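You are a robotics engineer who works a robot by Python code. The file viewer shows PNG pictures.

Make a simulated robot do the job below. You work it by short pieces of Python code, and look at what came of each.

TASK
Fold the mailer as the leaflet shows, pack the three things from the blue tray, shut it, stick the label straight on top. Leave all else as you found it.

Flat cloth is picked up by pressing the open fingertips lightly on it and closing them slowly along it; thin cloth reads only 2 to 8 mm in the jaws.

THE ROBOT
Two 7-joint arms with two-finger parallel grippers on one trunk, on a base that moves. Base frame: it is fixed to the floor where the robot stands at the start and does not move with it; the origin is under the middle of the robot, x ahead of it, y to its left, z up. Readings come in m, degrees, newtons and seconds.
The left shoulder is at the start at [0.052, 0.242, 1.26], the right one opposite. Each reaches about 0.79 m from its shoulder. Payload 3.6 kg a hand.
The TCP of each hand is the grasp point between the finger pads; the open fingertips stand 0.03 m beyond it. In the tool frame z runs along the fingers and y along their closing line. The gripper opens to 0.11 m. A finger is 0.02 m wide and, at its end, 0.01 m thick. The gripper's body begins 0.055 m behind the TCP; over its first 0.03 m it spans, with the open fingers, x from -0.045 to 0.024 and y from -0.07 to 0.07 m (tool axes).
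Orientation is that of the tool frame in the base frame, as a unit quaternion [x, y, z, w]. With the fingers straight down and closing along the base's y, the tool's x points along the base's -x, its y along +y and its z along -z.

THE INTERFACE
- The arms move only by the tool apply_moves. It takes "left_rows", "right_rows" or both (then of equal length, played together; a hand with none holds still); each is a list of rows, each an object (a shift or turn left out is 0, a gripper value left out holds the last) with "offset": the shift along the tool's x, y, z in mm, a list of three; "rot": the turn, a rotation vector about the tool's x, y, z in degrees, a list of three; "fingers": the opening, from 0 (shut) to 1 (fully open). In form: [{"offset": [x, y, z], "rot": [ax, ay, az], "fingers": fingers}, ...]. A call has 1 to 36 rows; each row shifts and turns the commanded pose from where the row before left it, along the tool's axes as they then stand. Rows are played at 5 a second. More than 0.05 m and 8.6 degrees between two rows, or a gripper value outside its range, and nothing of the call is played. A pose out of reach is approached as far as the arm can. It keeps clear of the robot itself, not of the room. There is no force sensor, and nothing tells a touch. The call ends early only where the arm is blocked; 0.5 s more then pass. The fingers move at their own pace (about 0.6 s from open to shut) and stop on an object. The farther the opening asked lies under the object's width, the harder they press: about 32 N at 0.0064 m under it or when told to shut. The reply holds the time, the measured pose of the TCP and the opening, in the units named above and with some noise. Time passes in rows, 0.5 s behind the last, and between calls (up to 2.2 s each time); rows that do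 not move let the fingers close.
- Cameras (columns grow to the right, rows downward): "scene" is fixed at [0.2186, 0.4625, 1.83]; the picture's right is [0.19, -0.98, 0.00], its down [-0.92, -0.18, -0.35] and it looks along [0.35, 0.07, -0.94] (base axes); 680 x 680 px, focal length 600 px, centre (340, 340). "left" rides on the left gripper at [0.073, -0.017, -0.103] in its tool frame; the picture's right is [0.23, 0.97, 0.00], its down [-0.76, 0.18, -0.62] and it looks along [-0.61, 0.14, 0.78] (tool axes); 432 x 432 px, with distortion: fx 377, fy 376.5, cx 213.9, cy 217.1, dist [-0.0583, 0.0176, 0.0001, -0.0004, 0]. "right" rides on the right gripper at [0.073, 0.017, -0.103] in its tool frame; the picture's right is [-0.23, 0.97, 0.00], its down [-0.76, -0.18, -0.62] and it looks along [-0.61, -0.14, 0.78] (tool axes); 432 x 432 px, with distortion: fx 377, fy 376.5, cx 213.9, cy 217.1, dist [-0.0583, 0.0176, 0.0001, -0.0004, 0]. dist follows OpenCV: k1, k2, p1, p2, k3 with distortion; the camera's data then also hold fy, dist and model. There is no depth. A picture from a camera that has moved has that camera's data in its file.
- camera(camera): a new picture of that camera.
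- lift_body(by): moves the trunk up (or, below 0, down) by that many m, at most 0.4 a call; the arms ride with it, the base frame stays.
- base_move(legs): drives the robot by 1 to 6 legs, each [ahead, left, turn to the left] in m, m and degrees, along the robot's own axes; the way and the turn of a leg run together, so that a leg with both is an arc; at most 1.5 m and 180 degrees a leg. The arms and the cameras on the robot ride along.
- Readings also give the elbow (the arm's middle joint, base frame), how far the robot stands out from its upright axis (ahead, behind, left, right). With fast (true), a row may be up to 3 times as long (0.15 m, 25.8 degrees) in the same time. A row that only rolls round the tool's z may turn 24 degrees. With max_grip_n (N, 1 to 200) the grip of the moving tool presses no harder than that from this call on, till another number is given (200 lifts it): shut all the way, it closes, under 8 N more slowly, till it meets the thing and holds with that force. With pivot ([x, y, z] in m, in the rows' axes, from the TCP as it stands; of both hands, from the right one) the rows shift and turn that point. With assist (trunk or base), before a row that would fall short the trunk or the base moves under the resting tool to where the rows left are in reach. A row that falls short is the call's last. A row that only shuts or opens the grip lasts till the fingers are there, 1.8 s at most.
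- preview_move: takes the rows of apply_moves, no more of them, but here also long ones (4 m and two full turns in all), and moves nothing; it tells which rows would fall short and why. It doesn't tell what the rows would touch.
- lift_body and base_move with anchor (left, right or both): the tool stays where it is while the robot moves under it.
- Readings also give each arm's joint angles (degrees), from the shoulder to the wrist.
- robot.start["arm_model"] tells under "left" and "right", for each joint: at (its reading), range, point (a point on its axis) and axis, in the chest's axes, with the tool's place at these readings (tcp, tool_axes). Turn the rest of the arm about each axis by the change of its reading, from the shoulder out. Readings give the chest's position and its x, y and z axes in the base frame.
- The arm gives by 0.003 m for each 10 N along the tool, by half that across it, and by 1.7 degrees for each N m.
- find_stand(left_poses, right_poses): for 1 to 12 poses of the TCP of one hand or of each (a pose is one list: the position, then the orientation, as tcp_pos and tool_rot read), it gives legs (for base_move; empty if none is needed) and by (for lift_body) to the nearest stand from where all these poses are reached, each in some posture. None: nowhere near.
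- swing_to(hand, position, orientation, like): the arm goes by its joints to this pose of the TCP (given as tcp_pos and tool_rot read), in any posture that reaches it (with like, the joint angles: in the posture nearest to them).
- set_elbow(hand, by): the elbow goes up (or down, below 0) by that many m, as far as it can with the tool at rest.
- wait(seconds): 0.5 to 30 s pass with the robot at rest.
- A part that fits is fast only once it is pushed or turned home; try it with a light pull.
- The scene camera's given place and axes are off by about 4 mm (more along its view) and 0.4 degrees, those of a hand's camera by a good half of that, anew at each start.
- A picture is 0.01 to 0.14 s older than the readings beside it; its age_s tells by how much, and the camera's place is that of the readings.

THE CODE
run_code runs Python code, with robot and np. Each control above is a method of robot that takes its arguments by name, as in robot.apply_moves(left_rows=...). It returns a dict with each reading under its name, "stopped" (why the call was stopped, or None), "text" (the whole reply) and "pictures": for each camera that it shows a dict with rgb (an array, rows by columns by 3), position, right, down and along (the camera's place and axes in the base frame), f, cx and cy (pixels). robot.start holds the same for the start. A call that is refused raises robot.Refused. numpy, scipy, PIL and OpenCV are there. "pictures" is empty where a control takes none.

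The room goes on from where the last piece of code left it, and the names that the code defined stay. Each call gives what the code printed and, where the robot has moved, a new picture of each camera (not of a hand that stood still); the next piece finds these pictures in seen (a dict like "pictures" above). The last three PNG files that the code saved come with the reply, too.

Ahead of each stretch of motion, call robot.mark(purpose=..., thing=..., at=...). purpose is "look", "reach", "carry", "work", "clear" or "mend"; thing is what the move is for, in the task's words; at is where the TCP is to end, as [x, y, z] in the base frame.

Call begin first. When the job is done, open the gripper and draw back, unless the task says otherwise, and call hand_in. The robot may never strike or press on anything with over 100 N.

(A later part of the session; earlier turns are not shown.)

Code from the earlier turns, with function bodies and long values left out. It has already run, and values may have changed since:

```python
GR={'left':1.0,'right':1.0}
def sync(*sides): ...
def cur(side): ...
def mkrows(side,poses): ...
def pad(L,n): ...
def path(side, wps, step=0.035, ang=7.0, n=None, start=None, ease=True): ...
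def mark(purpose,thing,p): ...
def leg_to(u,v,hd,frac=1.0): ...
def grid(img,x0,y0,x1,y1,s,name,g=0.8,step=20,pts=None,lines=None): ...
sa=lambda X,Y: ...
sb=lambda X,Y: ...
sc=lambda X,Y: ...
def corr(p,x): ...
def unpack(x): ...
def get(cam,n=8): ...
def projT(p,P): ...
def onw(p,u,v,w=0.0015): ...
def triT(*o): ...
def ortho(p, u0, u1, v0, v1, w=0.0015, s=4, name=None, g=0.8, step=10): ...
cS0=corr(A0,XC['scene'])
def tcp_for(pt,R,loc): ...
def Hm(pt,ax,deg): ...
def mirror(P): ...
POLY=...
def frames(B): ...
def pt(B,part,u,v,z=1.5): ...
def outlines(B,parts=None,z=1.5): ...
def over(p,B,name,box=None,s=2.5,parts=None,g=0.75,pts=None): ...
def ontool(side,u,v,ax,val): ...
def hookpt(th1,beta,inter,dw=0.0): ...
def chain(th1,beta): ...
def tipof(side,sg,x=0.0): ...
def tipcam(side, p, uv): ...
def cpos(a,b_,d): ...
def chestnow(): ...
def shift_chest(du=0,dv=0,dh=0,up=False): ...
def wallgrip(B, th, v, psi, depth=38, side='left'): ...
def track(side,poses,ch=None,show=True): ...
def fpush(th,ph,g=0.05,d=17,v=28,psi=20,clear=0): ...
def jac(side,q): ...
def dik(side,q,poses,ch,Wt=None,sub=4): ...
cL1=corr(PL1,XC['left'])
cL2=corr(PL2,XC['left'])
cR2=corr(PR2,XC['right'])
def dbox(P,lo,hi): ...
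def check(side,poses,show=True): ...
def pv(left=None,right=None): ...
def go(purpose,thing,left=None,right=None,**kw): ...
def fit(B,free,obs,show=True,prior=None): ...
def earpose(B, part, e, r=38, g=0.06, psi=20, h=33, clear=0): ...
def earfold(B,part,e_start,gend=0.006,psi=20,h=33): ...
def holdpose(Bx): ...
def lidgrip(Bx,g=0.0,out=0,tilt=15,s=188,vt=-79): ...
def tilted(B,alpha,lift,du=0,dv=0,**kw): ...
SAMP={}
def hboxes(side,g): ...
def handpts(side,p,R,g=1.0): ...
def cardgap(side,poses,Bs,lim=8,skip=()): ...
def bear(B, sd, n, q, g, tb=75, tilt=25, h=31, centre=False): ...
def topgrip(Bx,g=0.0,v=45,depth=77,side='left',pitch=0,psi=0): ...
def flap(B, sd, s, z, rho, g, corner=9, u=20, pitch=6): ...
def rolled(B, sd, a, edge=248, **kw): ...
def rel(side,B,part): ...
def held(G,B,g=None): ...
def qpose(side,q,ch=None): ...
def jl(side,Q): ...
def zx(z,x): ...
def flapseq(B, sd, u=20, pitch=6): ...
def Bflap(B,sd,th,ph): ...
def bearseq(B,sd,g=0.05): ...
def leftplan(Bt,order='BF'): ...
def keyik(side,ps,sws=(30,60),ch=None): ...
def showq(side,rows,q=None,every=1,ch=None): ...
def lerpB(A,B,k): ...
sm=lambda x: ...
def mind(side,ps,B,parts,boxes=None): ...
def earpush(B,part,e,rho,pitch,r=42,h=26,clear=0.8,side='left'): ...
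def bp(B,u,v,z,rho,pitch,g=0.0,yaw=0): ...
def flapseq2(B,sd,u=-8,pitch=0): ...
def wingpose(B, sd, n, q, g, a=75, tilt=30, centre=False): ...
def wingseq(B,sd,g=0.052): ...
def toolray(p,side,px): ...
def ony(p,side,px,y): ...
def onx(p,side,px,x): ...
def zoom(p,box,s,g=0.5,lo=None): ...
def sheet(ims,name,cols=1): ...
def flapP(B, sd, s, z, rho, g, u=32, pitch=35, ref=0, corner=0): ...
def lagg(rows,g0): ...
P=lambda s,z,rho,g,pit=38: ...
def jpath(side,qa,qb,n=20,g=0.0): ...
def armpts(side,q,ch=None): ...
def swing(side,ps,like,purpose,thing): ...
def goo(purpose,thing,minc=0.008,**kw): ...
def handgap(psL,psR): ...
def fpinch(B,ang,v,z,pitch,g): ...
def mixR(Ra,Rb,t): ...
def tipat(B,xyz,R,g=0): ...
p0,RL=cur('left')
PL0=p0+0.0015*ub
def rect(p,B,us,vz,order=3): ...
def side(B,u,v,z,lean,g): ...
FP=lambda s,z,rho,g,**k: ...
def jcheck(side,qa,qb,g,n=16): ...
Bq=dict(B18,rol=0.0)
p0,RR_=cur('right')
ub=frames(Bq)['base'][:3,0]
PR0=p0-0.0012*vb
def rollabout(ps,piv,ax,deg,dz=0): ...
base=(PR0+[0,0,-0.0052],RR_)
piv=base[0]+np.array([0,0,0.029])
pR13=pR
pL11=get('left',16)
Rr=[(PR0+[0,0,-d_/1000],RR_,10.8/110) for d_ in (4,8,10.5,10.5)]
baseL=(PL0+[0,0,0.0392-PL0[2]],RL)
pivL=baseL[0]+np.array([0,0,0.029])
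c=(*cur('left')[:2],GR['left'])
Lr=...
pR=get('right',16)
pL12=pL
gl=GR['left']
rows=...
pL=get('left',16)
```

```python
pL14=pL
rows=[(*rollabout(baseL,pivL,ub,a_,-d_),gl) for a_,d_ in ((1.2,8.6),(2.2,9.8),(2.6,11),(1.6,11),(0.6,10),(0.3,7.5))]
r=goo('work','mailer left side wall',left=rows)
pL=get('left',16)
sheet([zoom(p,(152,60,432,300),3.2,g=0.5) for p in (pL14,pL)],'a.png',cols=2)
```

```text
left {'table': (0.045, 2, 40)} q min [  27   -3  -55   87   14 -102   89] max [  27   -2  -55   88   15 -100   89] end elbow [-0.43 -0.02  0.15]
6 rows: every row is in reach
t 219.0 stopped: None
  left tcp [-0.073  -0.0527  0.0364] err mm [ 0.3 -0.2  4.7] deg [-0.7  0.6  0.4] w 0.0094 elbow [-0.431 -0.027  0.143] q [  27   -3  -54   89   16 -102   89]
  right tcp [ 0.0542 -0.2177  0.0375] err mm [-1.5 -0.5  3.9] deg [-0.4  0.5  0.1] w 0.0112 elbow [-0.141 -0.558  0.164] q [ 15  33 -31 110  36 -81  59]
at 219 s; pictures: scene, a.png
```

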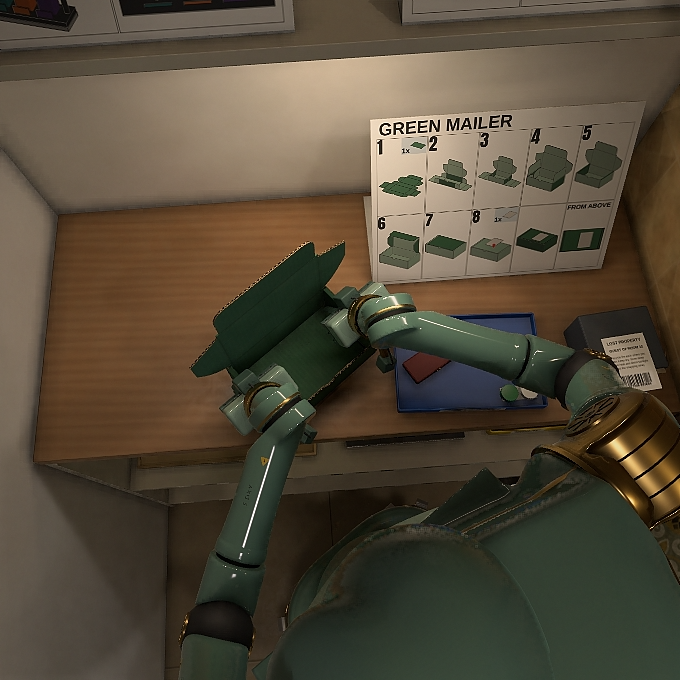

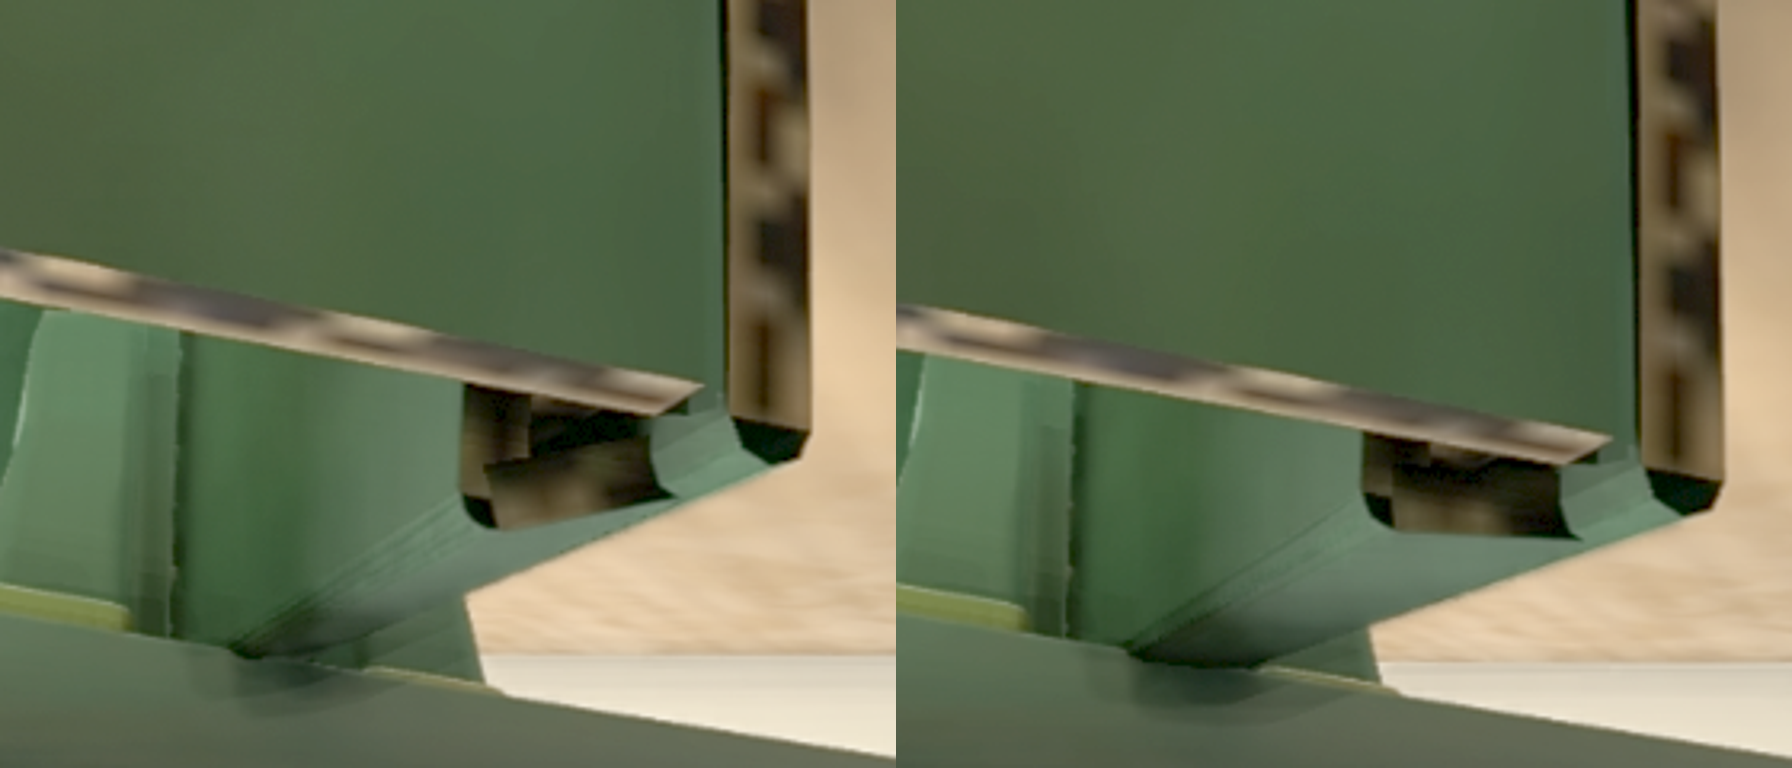

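```python
pL15=pL; pR14=get('right',16); gr=GR['right']
Rr=[(*rollabout(base,piv,ub,a_,-d_),gr) for a_,d_ in ((-0.8,7.5),(-1.8,10),(-2.4,11.5),(-1.5,11.5),(-0.5,10),(-0.2,6))]
Lr=[(*cur('left')[:2],13.5/110)]
r=goo('work','mailer right side wall',right=Rr,left=Lr)
pL=get('left',16);pR=get('right',16)
sheet([zoom(p,(152,100,432,300),3.2,g=0.5) for p in (pL15,pL)]+[zoom(p,(0,100,280,300),3.2,g=0.5) for p in (pR14,pR)],'a.png',cols=2)
```

```text
left {'table': (0.049, 0, 40)} q min [  27   -2  -55   88   15 -101   89] max [  27   -2  -55   88   15 -101   89] end elbow [-0.43 -0.02  0.15]
right {'printer': (0.025, 1, 5), 'tray': (0.015, 3, 40), 'table': (0.044, 2, 42), 'leaf1': (0.048, 3, 12)} q min [ 14  32 -32 109  32 -79  58] max [ 15  33 -32 110  34 -78  58] end elbow [-0.14 -0.56  0.17]
6 rows: every row is in reach
t 220.6 stopped: None
  left tcp [-0.0738 -0.0538  0.0373] err mm [-0.5 -1.2  5.6] deg [-0.4  0.4 -0.1] w 0.0134 elbow [-0.431 -0.024  0.147] q [  27   -3  -54   89   16 -102   89]
  right tcp [ 0.0542 -0.2178  0.037 ] err mm [-1.6 -0.5  4.1] deg [-0.3  0.7  0.2] w 0.0112 elbow [-0.141 -0.558  0.164] q [ 15  33 -31 110  36 -81  59]
at 221 s; pictures: scene, left, a.png
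```

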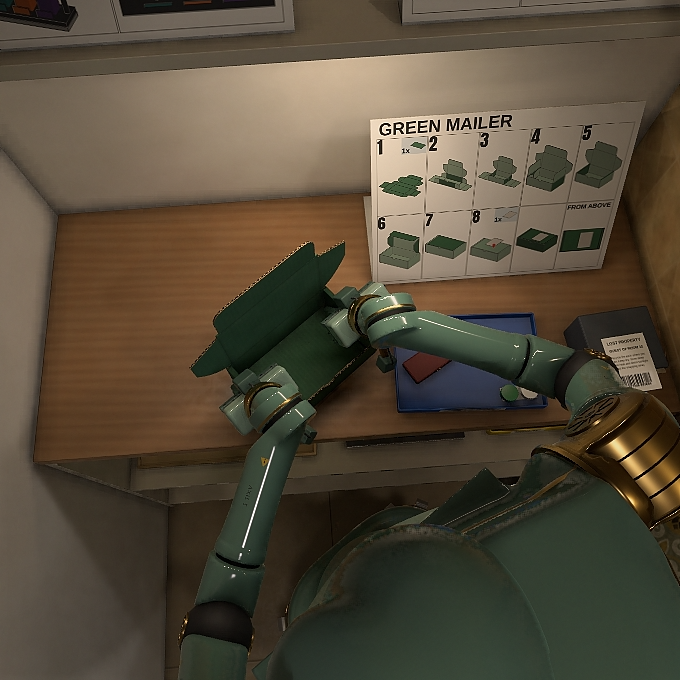

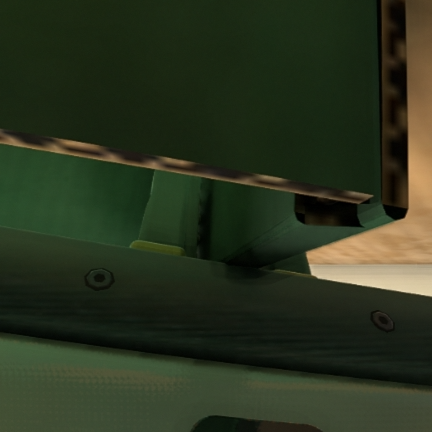

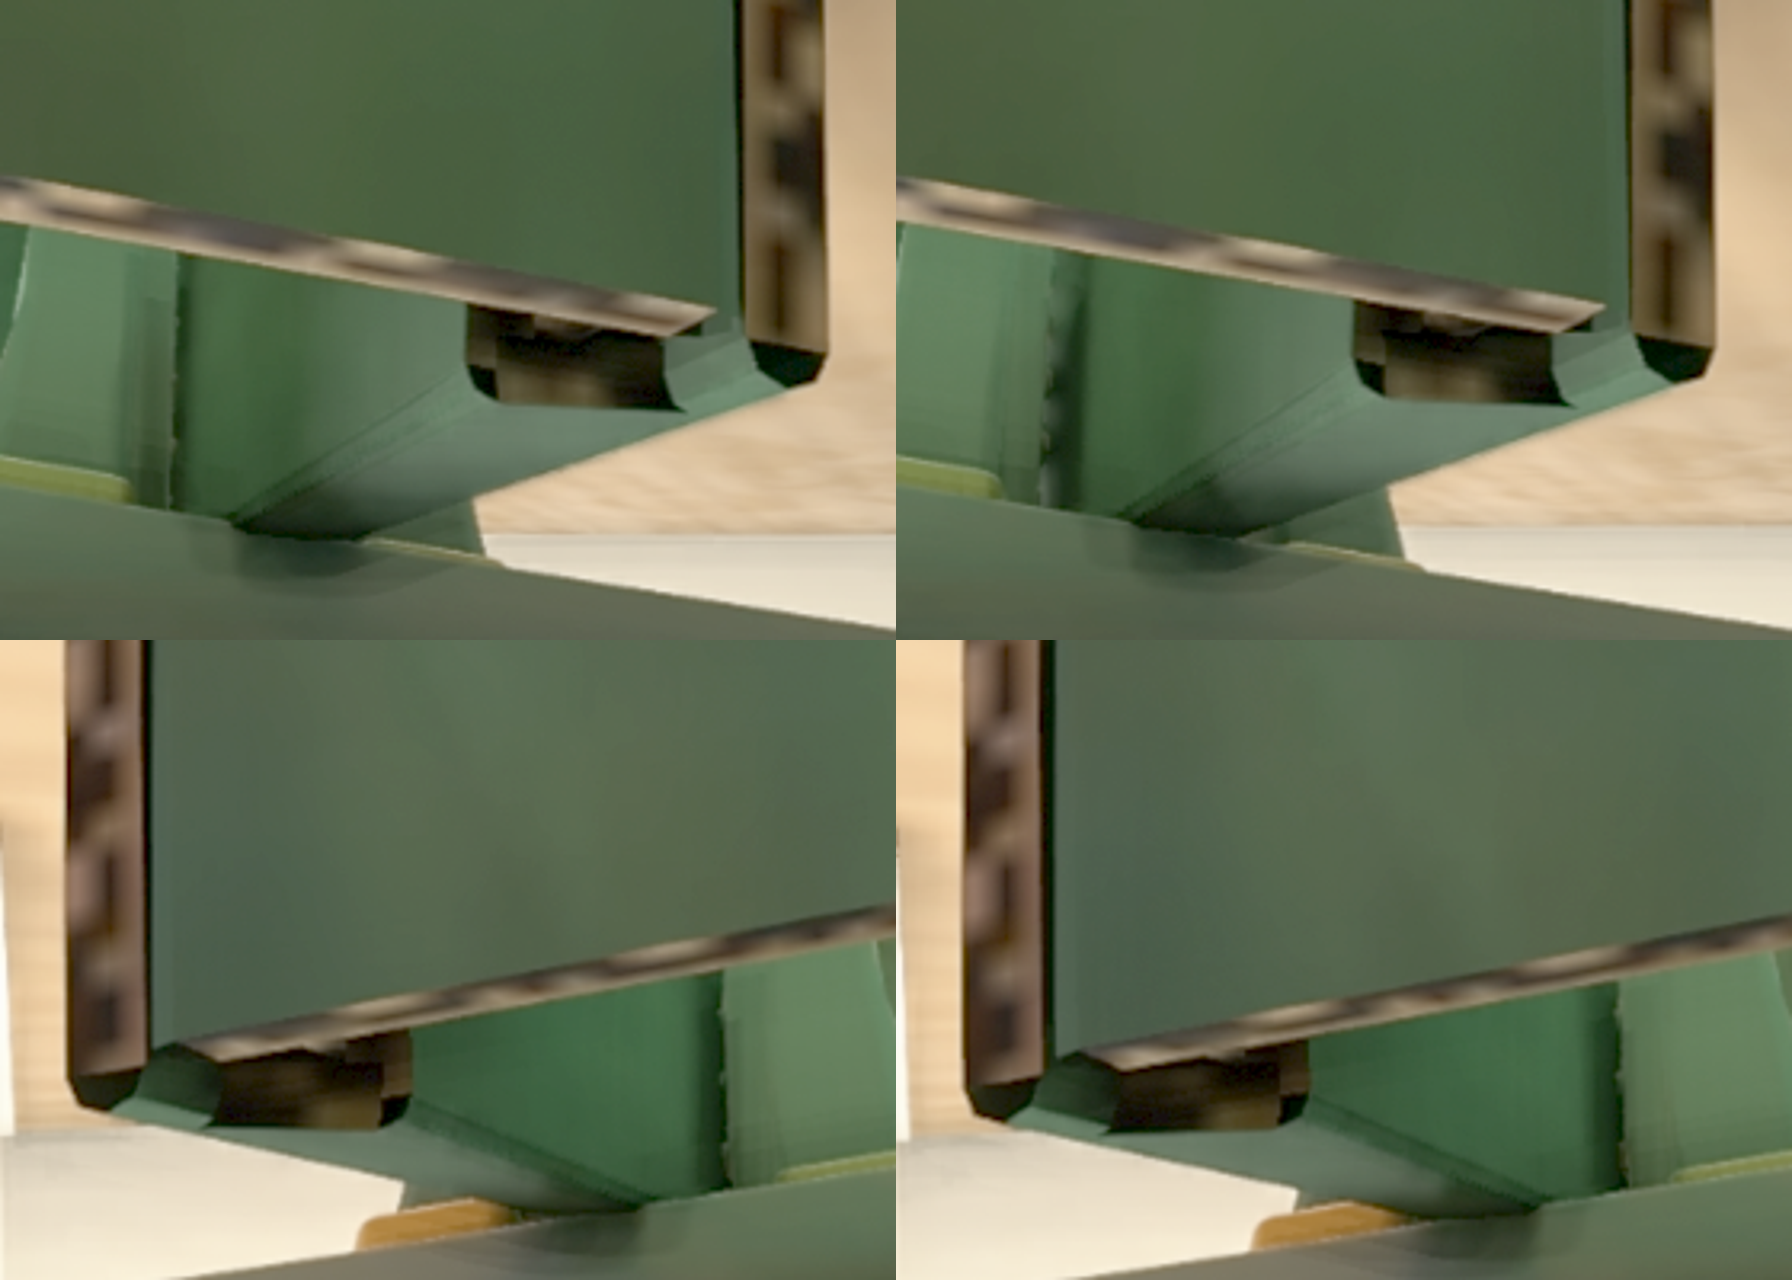

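```python
print(list(SAMP)); print(POLY['tuck'],POLY['lid'],POLY['front'])
pS=get('scene',16); over(pS,dict(Bq,outR=90,spR=82,innR=98,spL=82,innL=98),'a.png',s=2.8)
```

```text
['base', 'front', 'back', 'lid', 'tuck', 'earFL', 'earFR', 'earBL', 'earBR', 'outL', 'outR', 'spL', 'spR', 'innL', 'innR', 'wingL', 'wingR']
[(254, -92), (298, -92), (309, -88), (314, -77), (314, 77), (309, 88), (298, 92), (254, 92)] [(130, -97), (254, -98), (254, 98), (130, 97)] [(-64.2, -104.5), (-129.7, -105), (-129.7, -10), (-120, 0), (-129.7, 10), (-129.7, 105), (-64.2, 104.5)]
at 221 s; pictures: a.png
```

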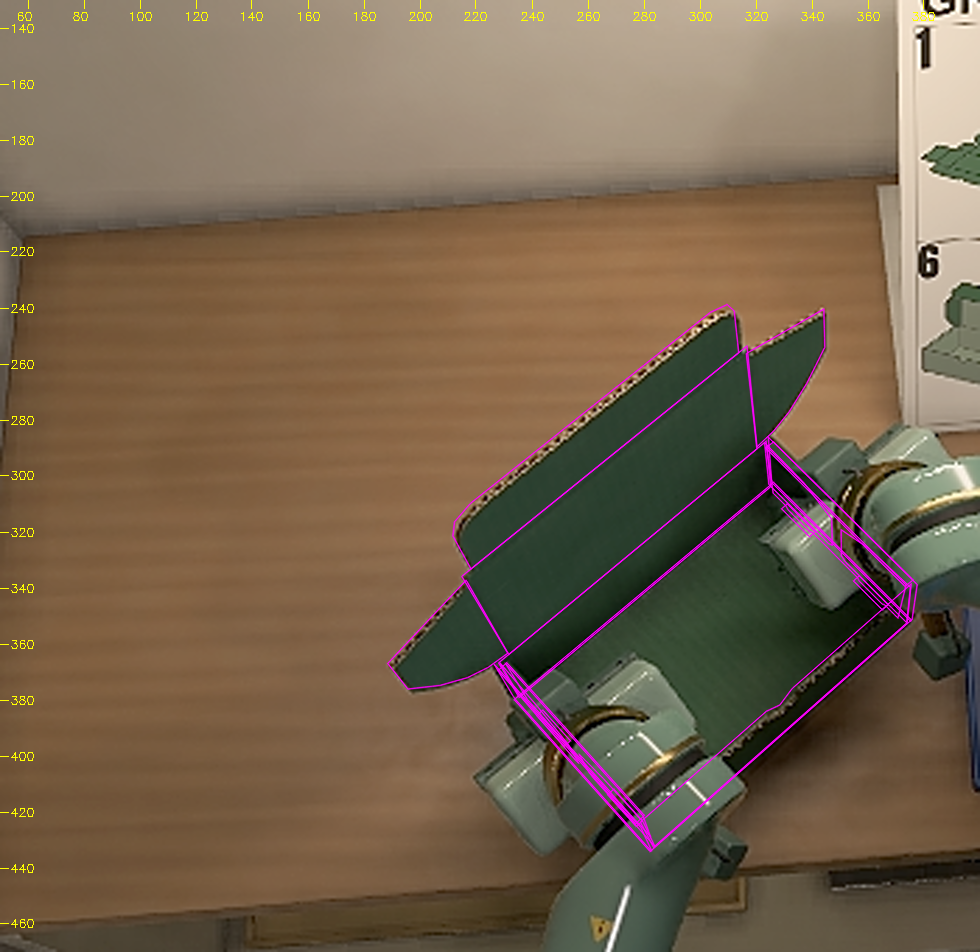

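```python
Bq=dict(Bq,outR=90,spR=82,innR=98,spL=82,innL=98,front=87,back=88.7)
gW=0.052; cL=cur('left')
def Lapp(B):
    return path('left',[(cL[0]+[0,0,0.008],cL[1],18/110),bp(B,-4,106,82,-5,38,24/110),bp(B,-5,170,122,-35,28,40/110,yaw=-25),wingpose(B,1,25,95,gW,64),wingpose(B,1,-14,78,gW,62),wingpose(B,1,-14,44,gW,62)],step=0.04)
a=Lapp(Bq); print(len(a)); cardgap('left',a,Bq,lim=6); check('left',a); q=showq('left',a,every=3)
W,E=wingseq(Bq,1); q=showq('left',W,q=q,every=3)
low=[wingpose(dict(Bq,lid=l),1,1,-35,0.0,86,centre=True) for l in range(0,80,8)]
showq('left',low,q=q,every=3); check('left',a+W+low)
cardgap('left',low,[dict(Bq,lid=l,wingL=178,wingR=90,tuck=100) for l in range(0,80,8)],skip=('lid','wingL'))
print(robot.preview_move(left_rows=mkrows('left',a[1::2]+W[::2]+low[::2])[0])['text'])
```

```text
21
   left ('f+', 'outL') [(0, 4.9)]
   left ('F+', 'outL') [(0, 4.9)]
   left ('F+', 'spL') [(0, 4.9)]
left {'Lwall': (0.028, 18, 10)} q min [  19   -3  -54   69   16 -115  -38] max [  42   20  -14  123  109 -100   88] end elbow [-0.41  0.07  0.19]
0 [-0.074 -0.053  0.047] [  27.   -3.  -54.   91.   16. -103.   88.] sw 18 E [-0.43 -0.03  0.15]
3 [-0.123 -0.076  0.114] [  19.   -0.  -48.  115.   27. -115.   83.] sw 11 E [-0.47 -0.03  0.13]
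6 [-0.145 -0.047  0.134] [  20.   10.  -36.  123.   56. -109.   67.] sw 19 E [-0.5   0.02  0.13]
9 [-0.154 -0.008  0.142] [  24.   19.  -26.  115.   86. -104.   47.] sw 27 E [-0.51  0.07  0.15]
12 [-0.149  0.021  0.143] [  24.   19.  -20.  109.   95. -100.   17.] sw 26 E [-0.52  0.08  0.15]
15 [-0.131  0.051  0.144] [  27.   17.  -15.   97.  104. -101.  -11.] sw 24 E [-0.5   0.08  0.16]
18 [-0.081  0.082  0.142] [  38.   12.  -14.   76.  109. -105.  -35.] sw 19 E [-0.44  0.09  0.19]
20 [-0.045  0.057  0.141] [  42.    7.  -15.   70.  103. -101.  -37.] sw 15 E [-0.41  0.07  0.19]
0 [-0.051  0.049  0.141] [  40.    7.  -16.   73.  103. -101.  -36.] sw 16 E [-0.41  0.07  0.19]
3 [-0.069  0.001  0.148] [  33.    7.  -18.   86.  100. -100.  -28.] sw 15 E [-0.44  0.05  0.17]
6 [-0.04  -0.031  0.164] [ 36.   2. -21.  84.  95. -98. -26.] sw 13 E [-0.41  0.04  0.17]
9 [-0.035 -0.035  0.166] [ 37.   1. -21.  84.  94. -97. -26.] sw 13 E [-0.4   0.03  0.18]
0 [-0.035 -0.035  0.166] [ 37.   1. -21.  84.  94. -97. -26.] sw 13 E [-0.4   0.03  0.18]
3 [-0.067 -0.061  0.158] [ 22.   1. -21. 102.  78. -87. -45.] sw 8 E [-0.46 -0.01  0.14]
6 [-0.094 -0.082  0.134] [  8.   0. -22. 110.  66. -68. -77.] sw 2 E [-0.52 -0.05  0.12]
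9 [-0.111 -0.096  0.098] [  -0.    4.  -26.  105.   72.  -42. -123.] sw 2 E [-0.57 -0.06  0.11]
left {'table': (0.043, 40, 16), 'Lwall': (0.028, 18, 10)} q min [   0   -3  -54   69   16 -115 -123] max [ 42  20 -14 123 109 -42  88] end elbow [-0.57 -0.06  0.11]
   left ('F-', 'tuck') [(0, 7.7), (1, 7.7), (2, 7.7), (3, 7.7), (4, 7.7), (5, 7.7), (6, 7.7), (7, 7.7), (8, 7.7), (9, 7.7)]
every row is in reach
at 221 s; pictures: scene
```

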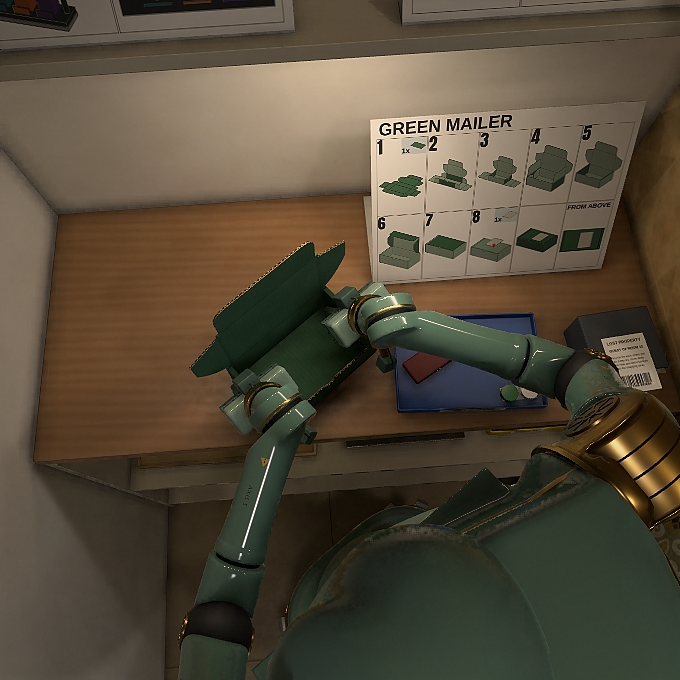

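```python
r=goo('reach','mailer left wing',left=a)
pS=get('scene',16); pL=get('left'); pR=get('right')
over(pS,Bq,'a.png',box=(130,200,410,460),s=3.4); over(pL,Bq,'b.png',s=2.4)
```

```text
left {'Lwall': (0.028, 18, 10)} q min [  19   -3  -54   69   16 -115  -38] max [  42   20  -14  123  109 -100   88] end elbow [-0.41  0.07  0.19]
21 rows: every row is in reach
t 225.3 stopped: None
  left tcp [-0.0455  0.0566  0.1427] err mm [-0.7 -0.6  1.5] deg [ 0.4 -0.1 -0.3] w 0.0513 elbow [-0.41   0.076  0.195] q [  41    8  -16   71  104 -101  -37]
  right tcp [ 0.0542 -0.2176  0.0372] err mm [-1.5 -0.3  4.3] deg [-0.2  0.7  0.2] w 0.0115 elbow [-0.142 -0.557  0.167] q [ 14  33 -31 110  35 -80  59]
at 225 s; pictures: scene, left, a.png, b.png
```

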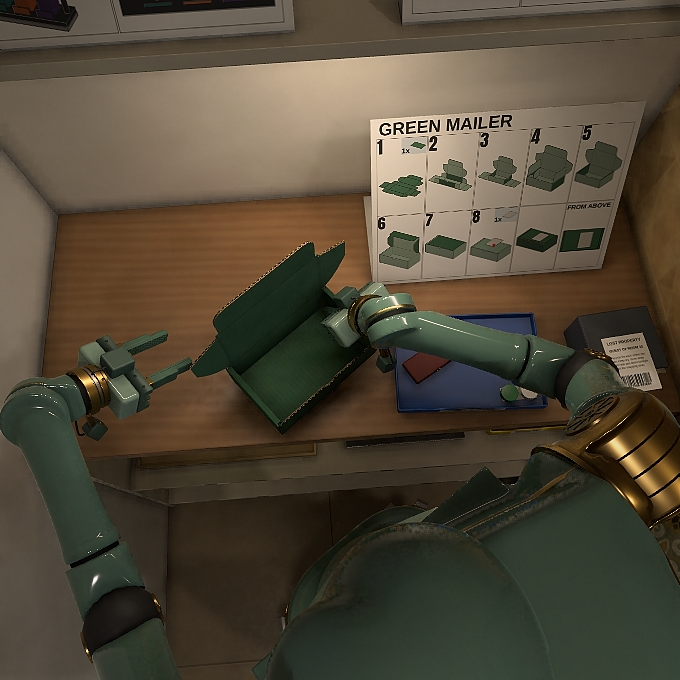

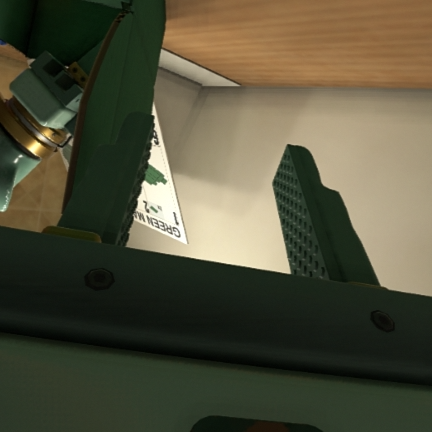

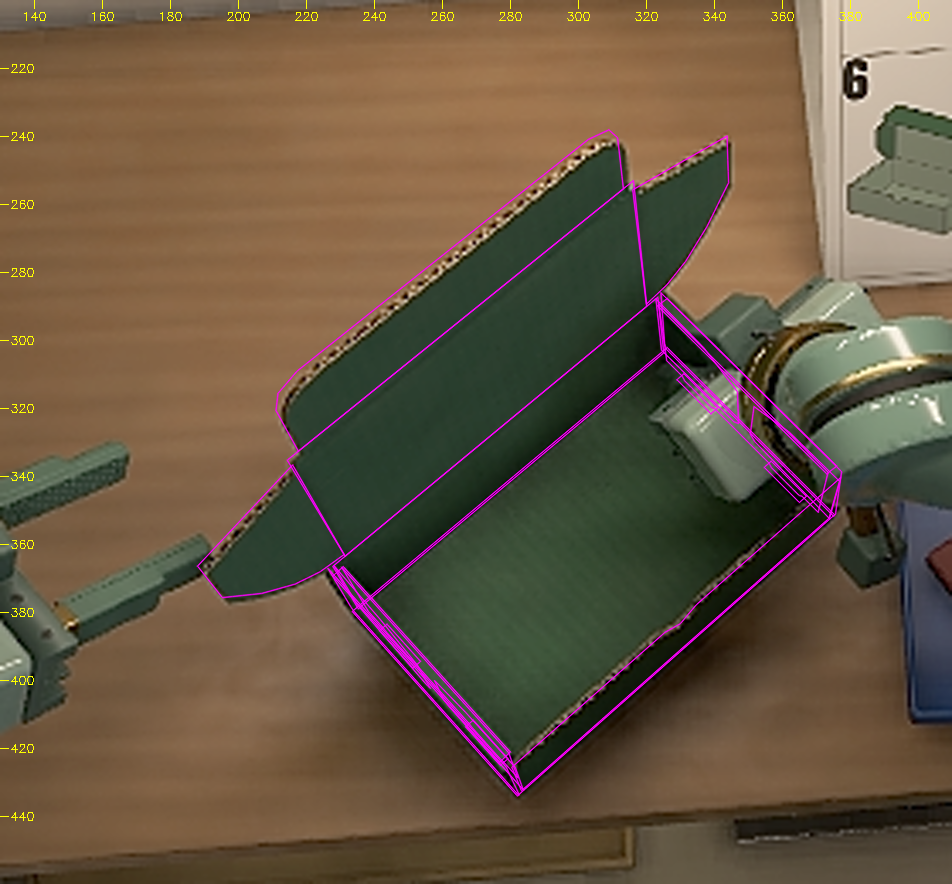

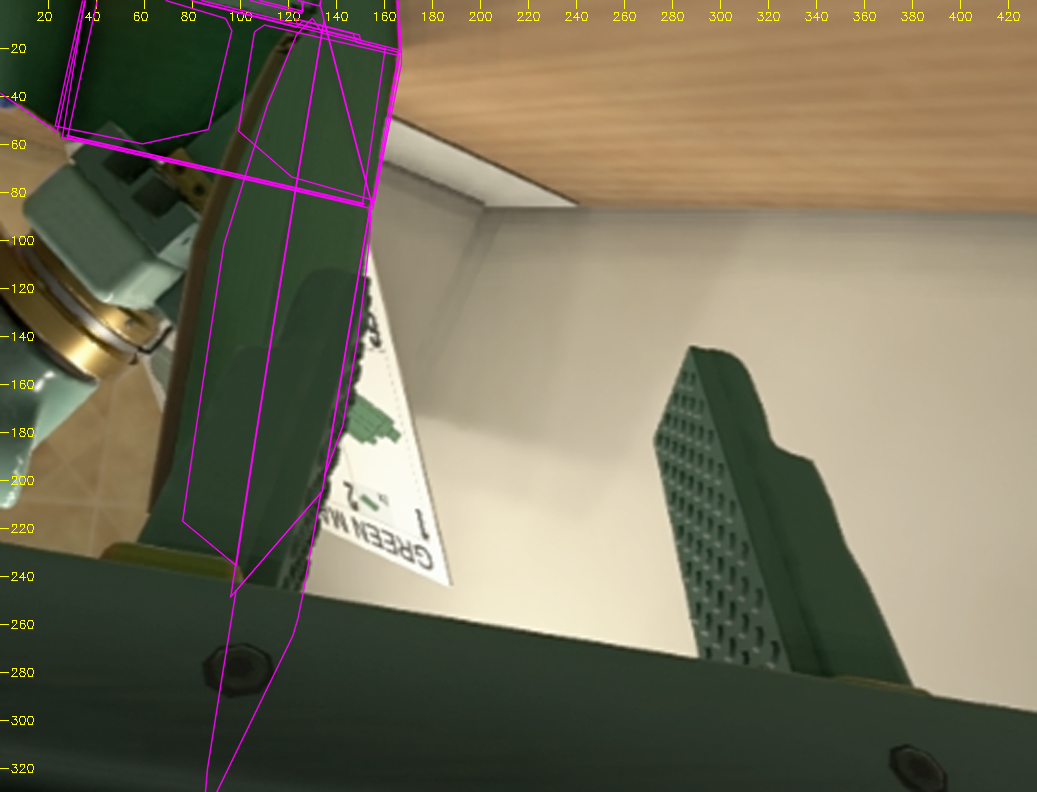

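```python
Bq=dict(Bq,back=89.3,lid=0.5)
W,E=wingseq(Bq,1)
rows=lagg(W,gW/0.11)+[W[-1]]
r=goo('work','mailer left wing',left=rows)
pS=get('scene',16); pL=get('left'); pR=get('right')
Bw=dict(Bq,wingL=178)
over(pS,Bw,'a.png',box=(130,200,410,460),s=3.4); over(pL,Bw,'b.png',s=2.4)
```

```text
left {} q min [  32    2  -22   76   94 -100  -36] max [ 39   9 -16  89 103 -96 -26] end elbow [-0.41  0.04  0.17]
12 rows: every row is in reach
t 229.1 stopped: None
  left tcp [-0.0373 -0.0364  0.168 ] err mm [-0.5  0.7  1.6] deg [ 0.1  0.3 -0.6] w 0.0061 elbow [-0.407  0.038  0.175] q [ 36   2 -23  85  95 -96 -26]
  right tcp [ 0.0564 -0.2165  0.0376] err mm [0.6 0.7 4.7] deg [-0.1  0.7  0.2] w 0.0109 elbow [-0.14  -0.555  0.166] q [ 15  33 -31 110  36 -80  58]
at 229 s; pictures: scene, left, a.png, b.png
```

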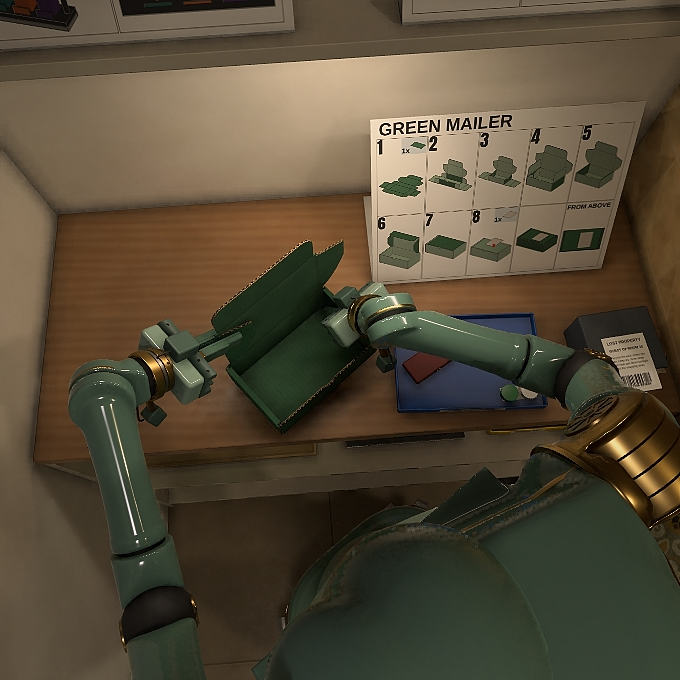

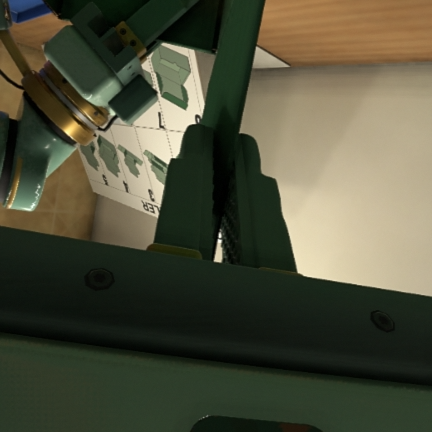

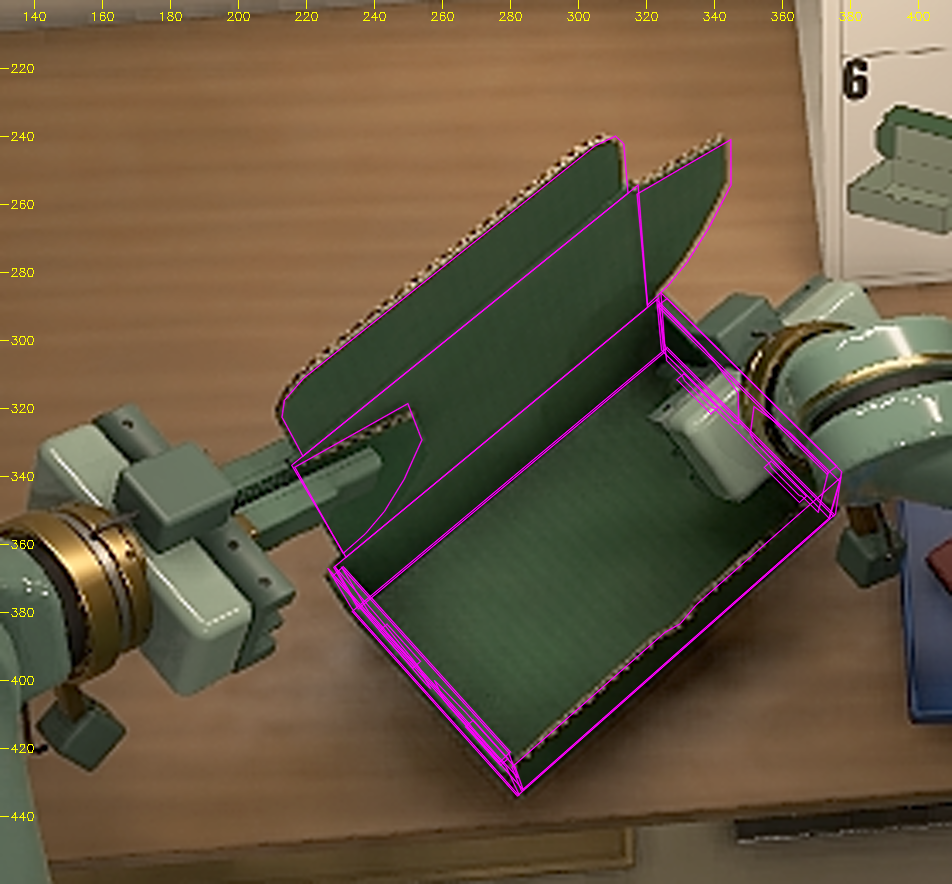

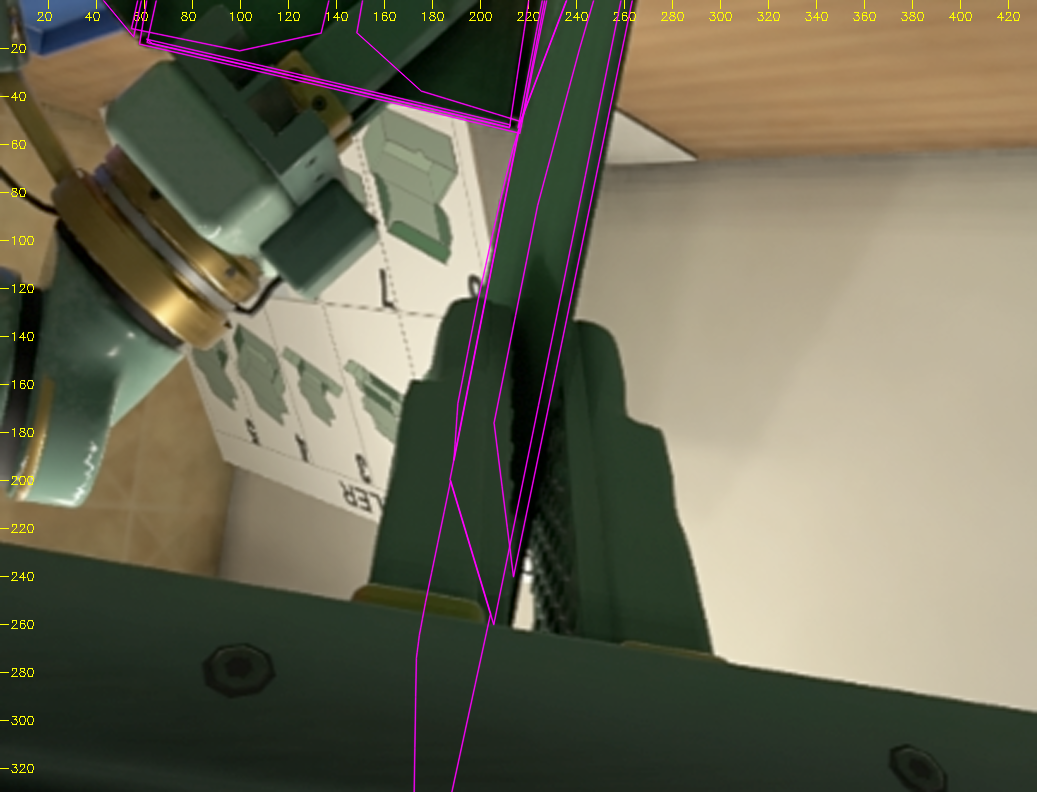

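```python
grid(cS0['rgb'],385,305,555,420,7,'a.png',g=0.7)
sheet([zoom(p,(0,0,432,330),1.5,g=0.7) for p in (cL1,cL2,cR2)],'b.png',cols=3)
```

```text
at 229 s; pictures: a.png, b.png
```

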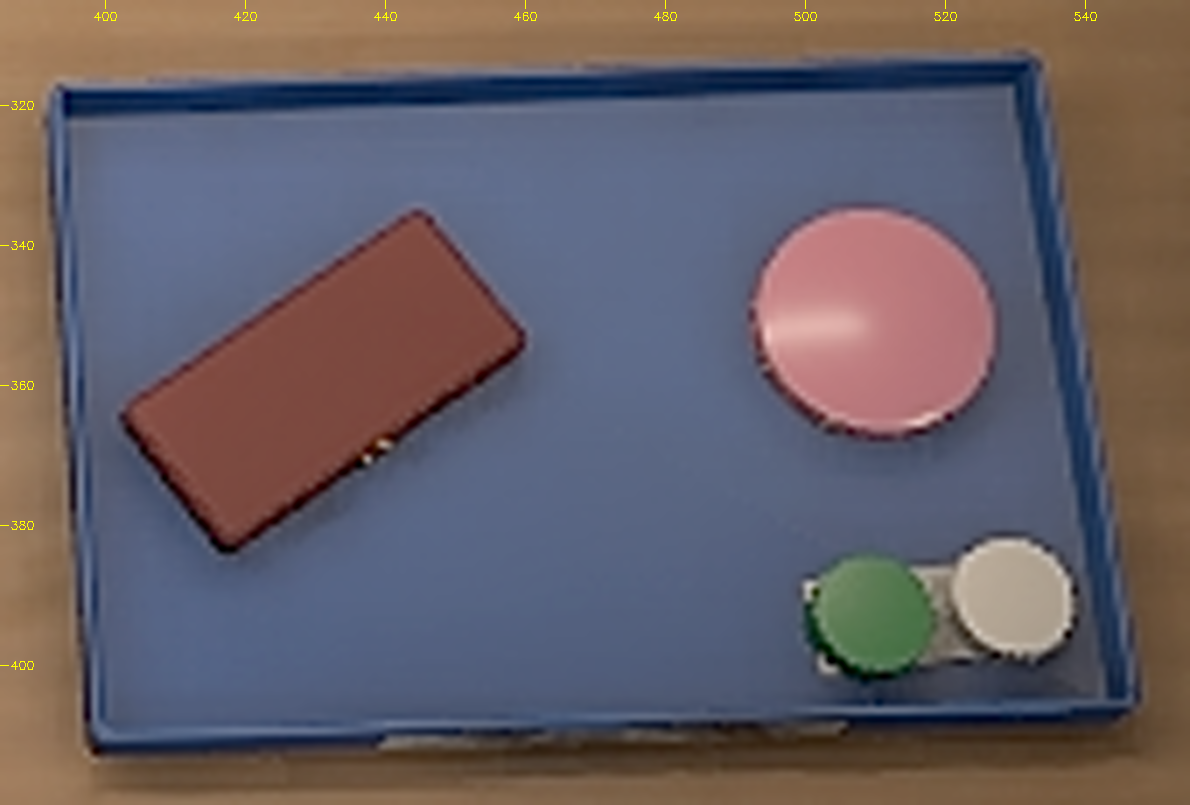

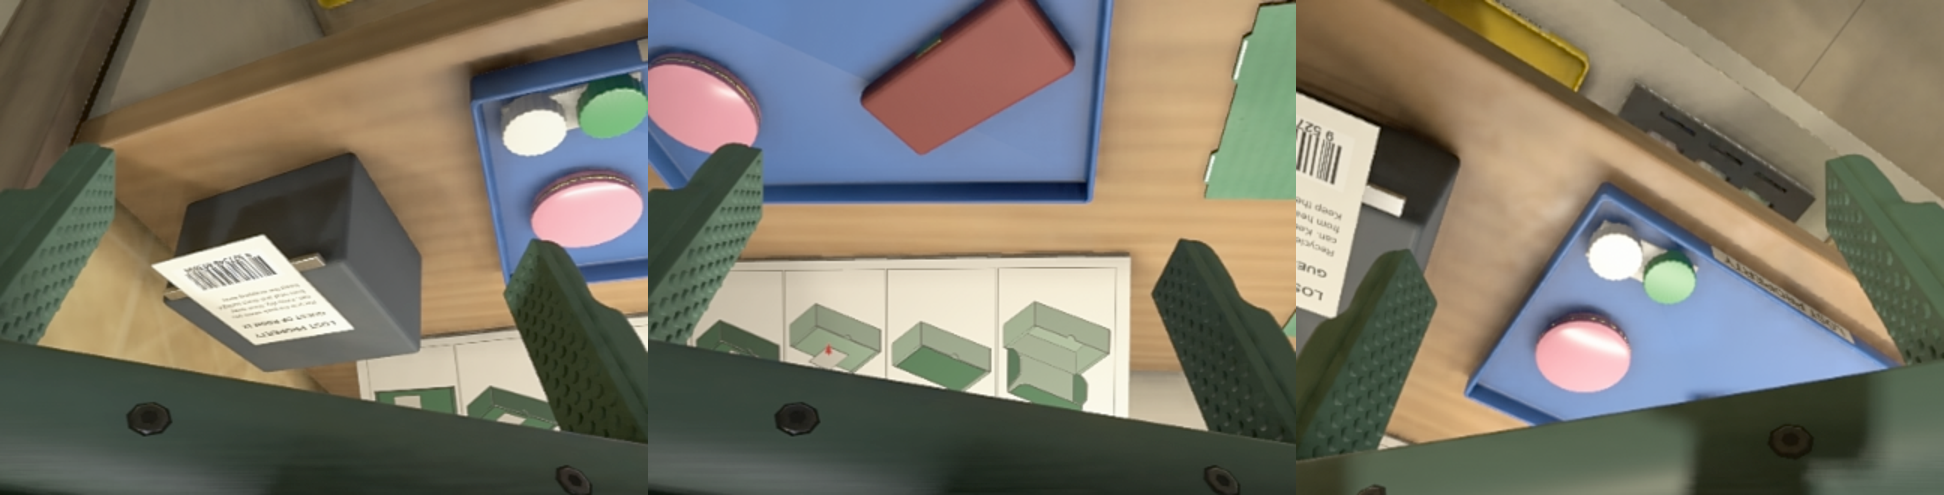

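```python
grid(cL1['rgb'],300,20,432,200,6,'a.png',g=0.8,step=10)
grid(cL2['rgb'],0,0,320,150,4.5,'b.png',g=0.8,step=10)
grid(cR2['rgb'],100,110,300,290,5.5,'c.png',g=0.8,step=10)
```

```text
at 229 s; pictures: a.png, b.png, c.png
```

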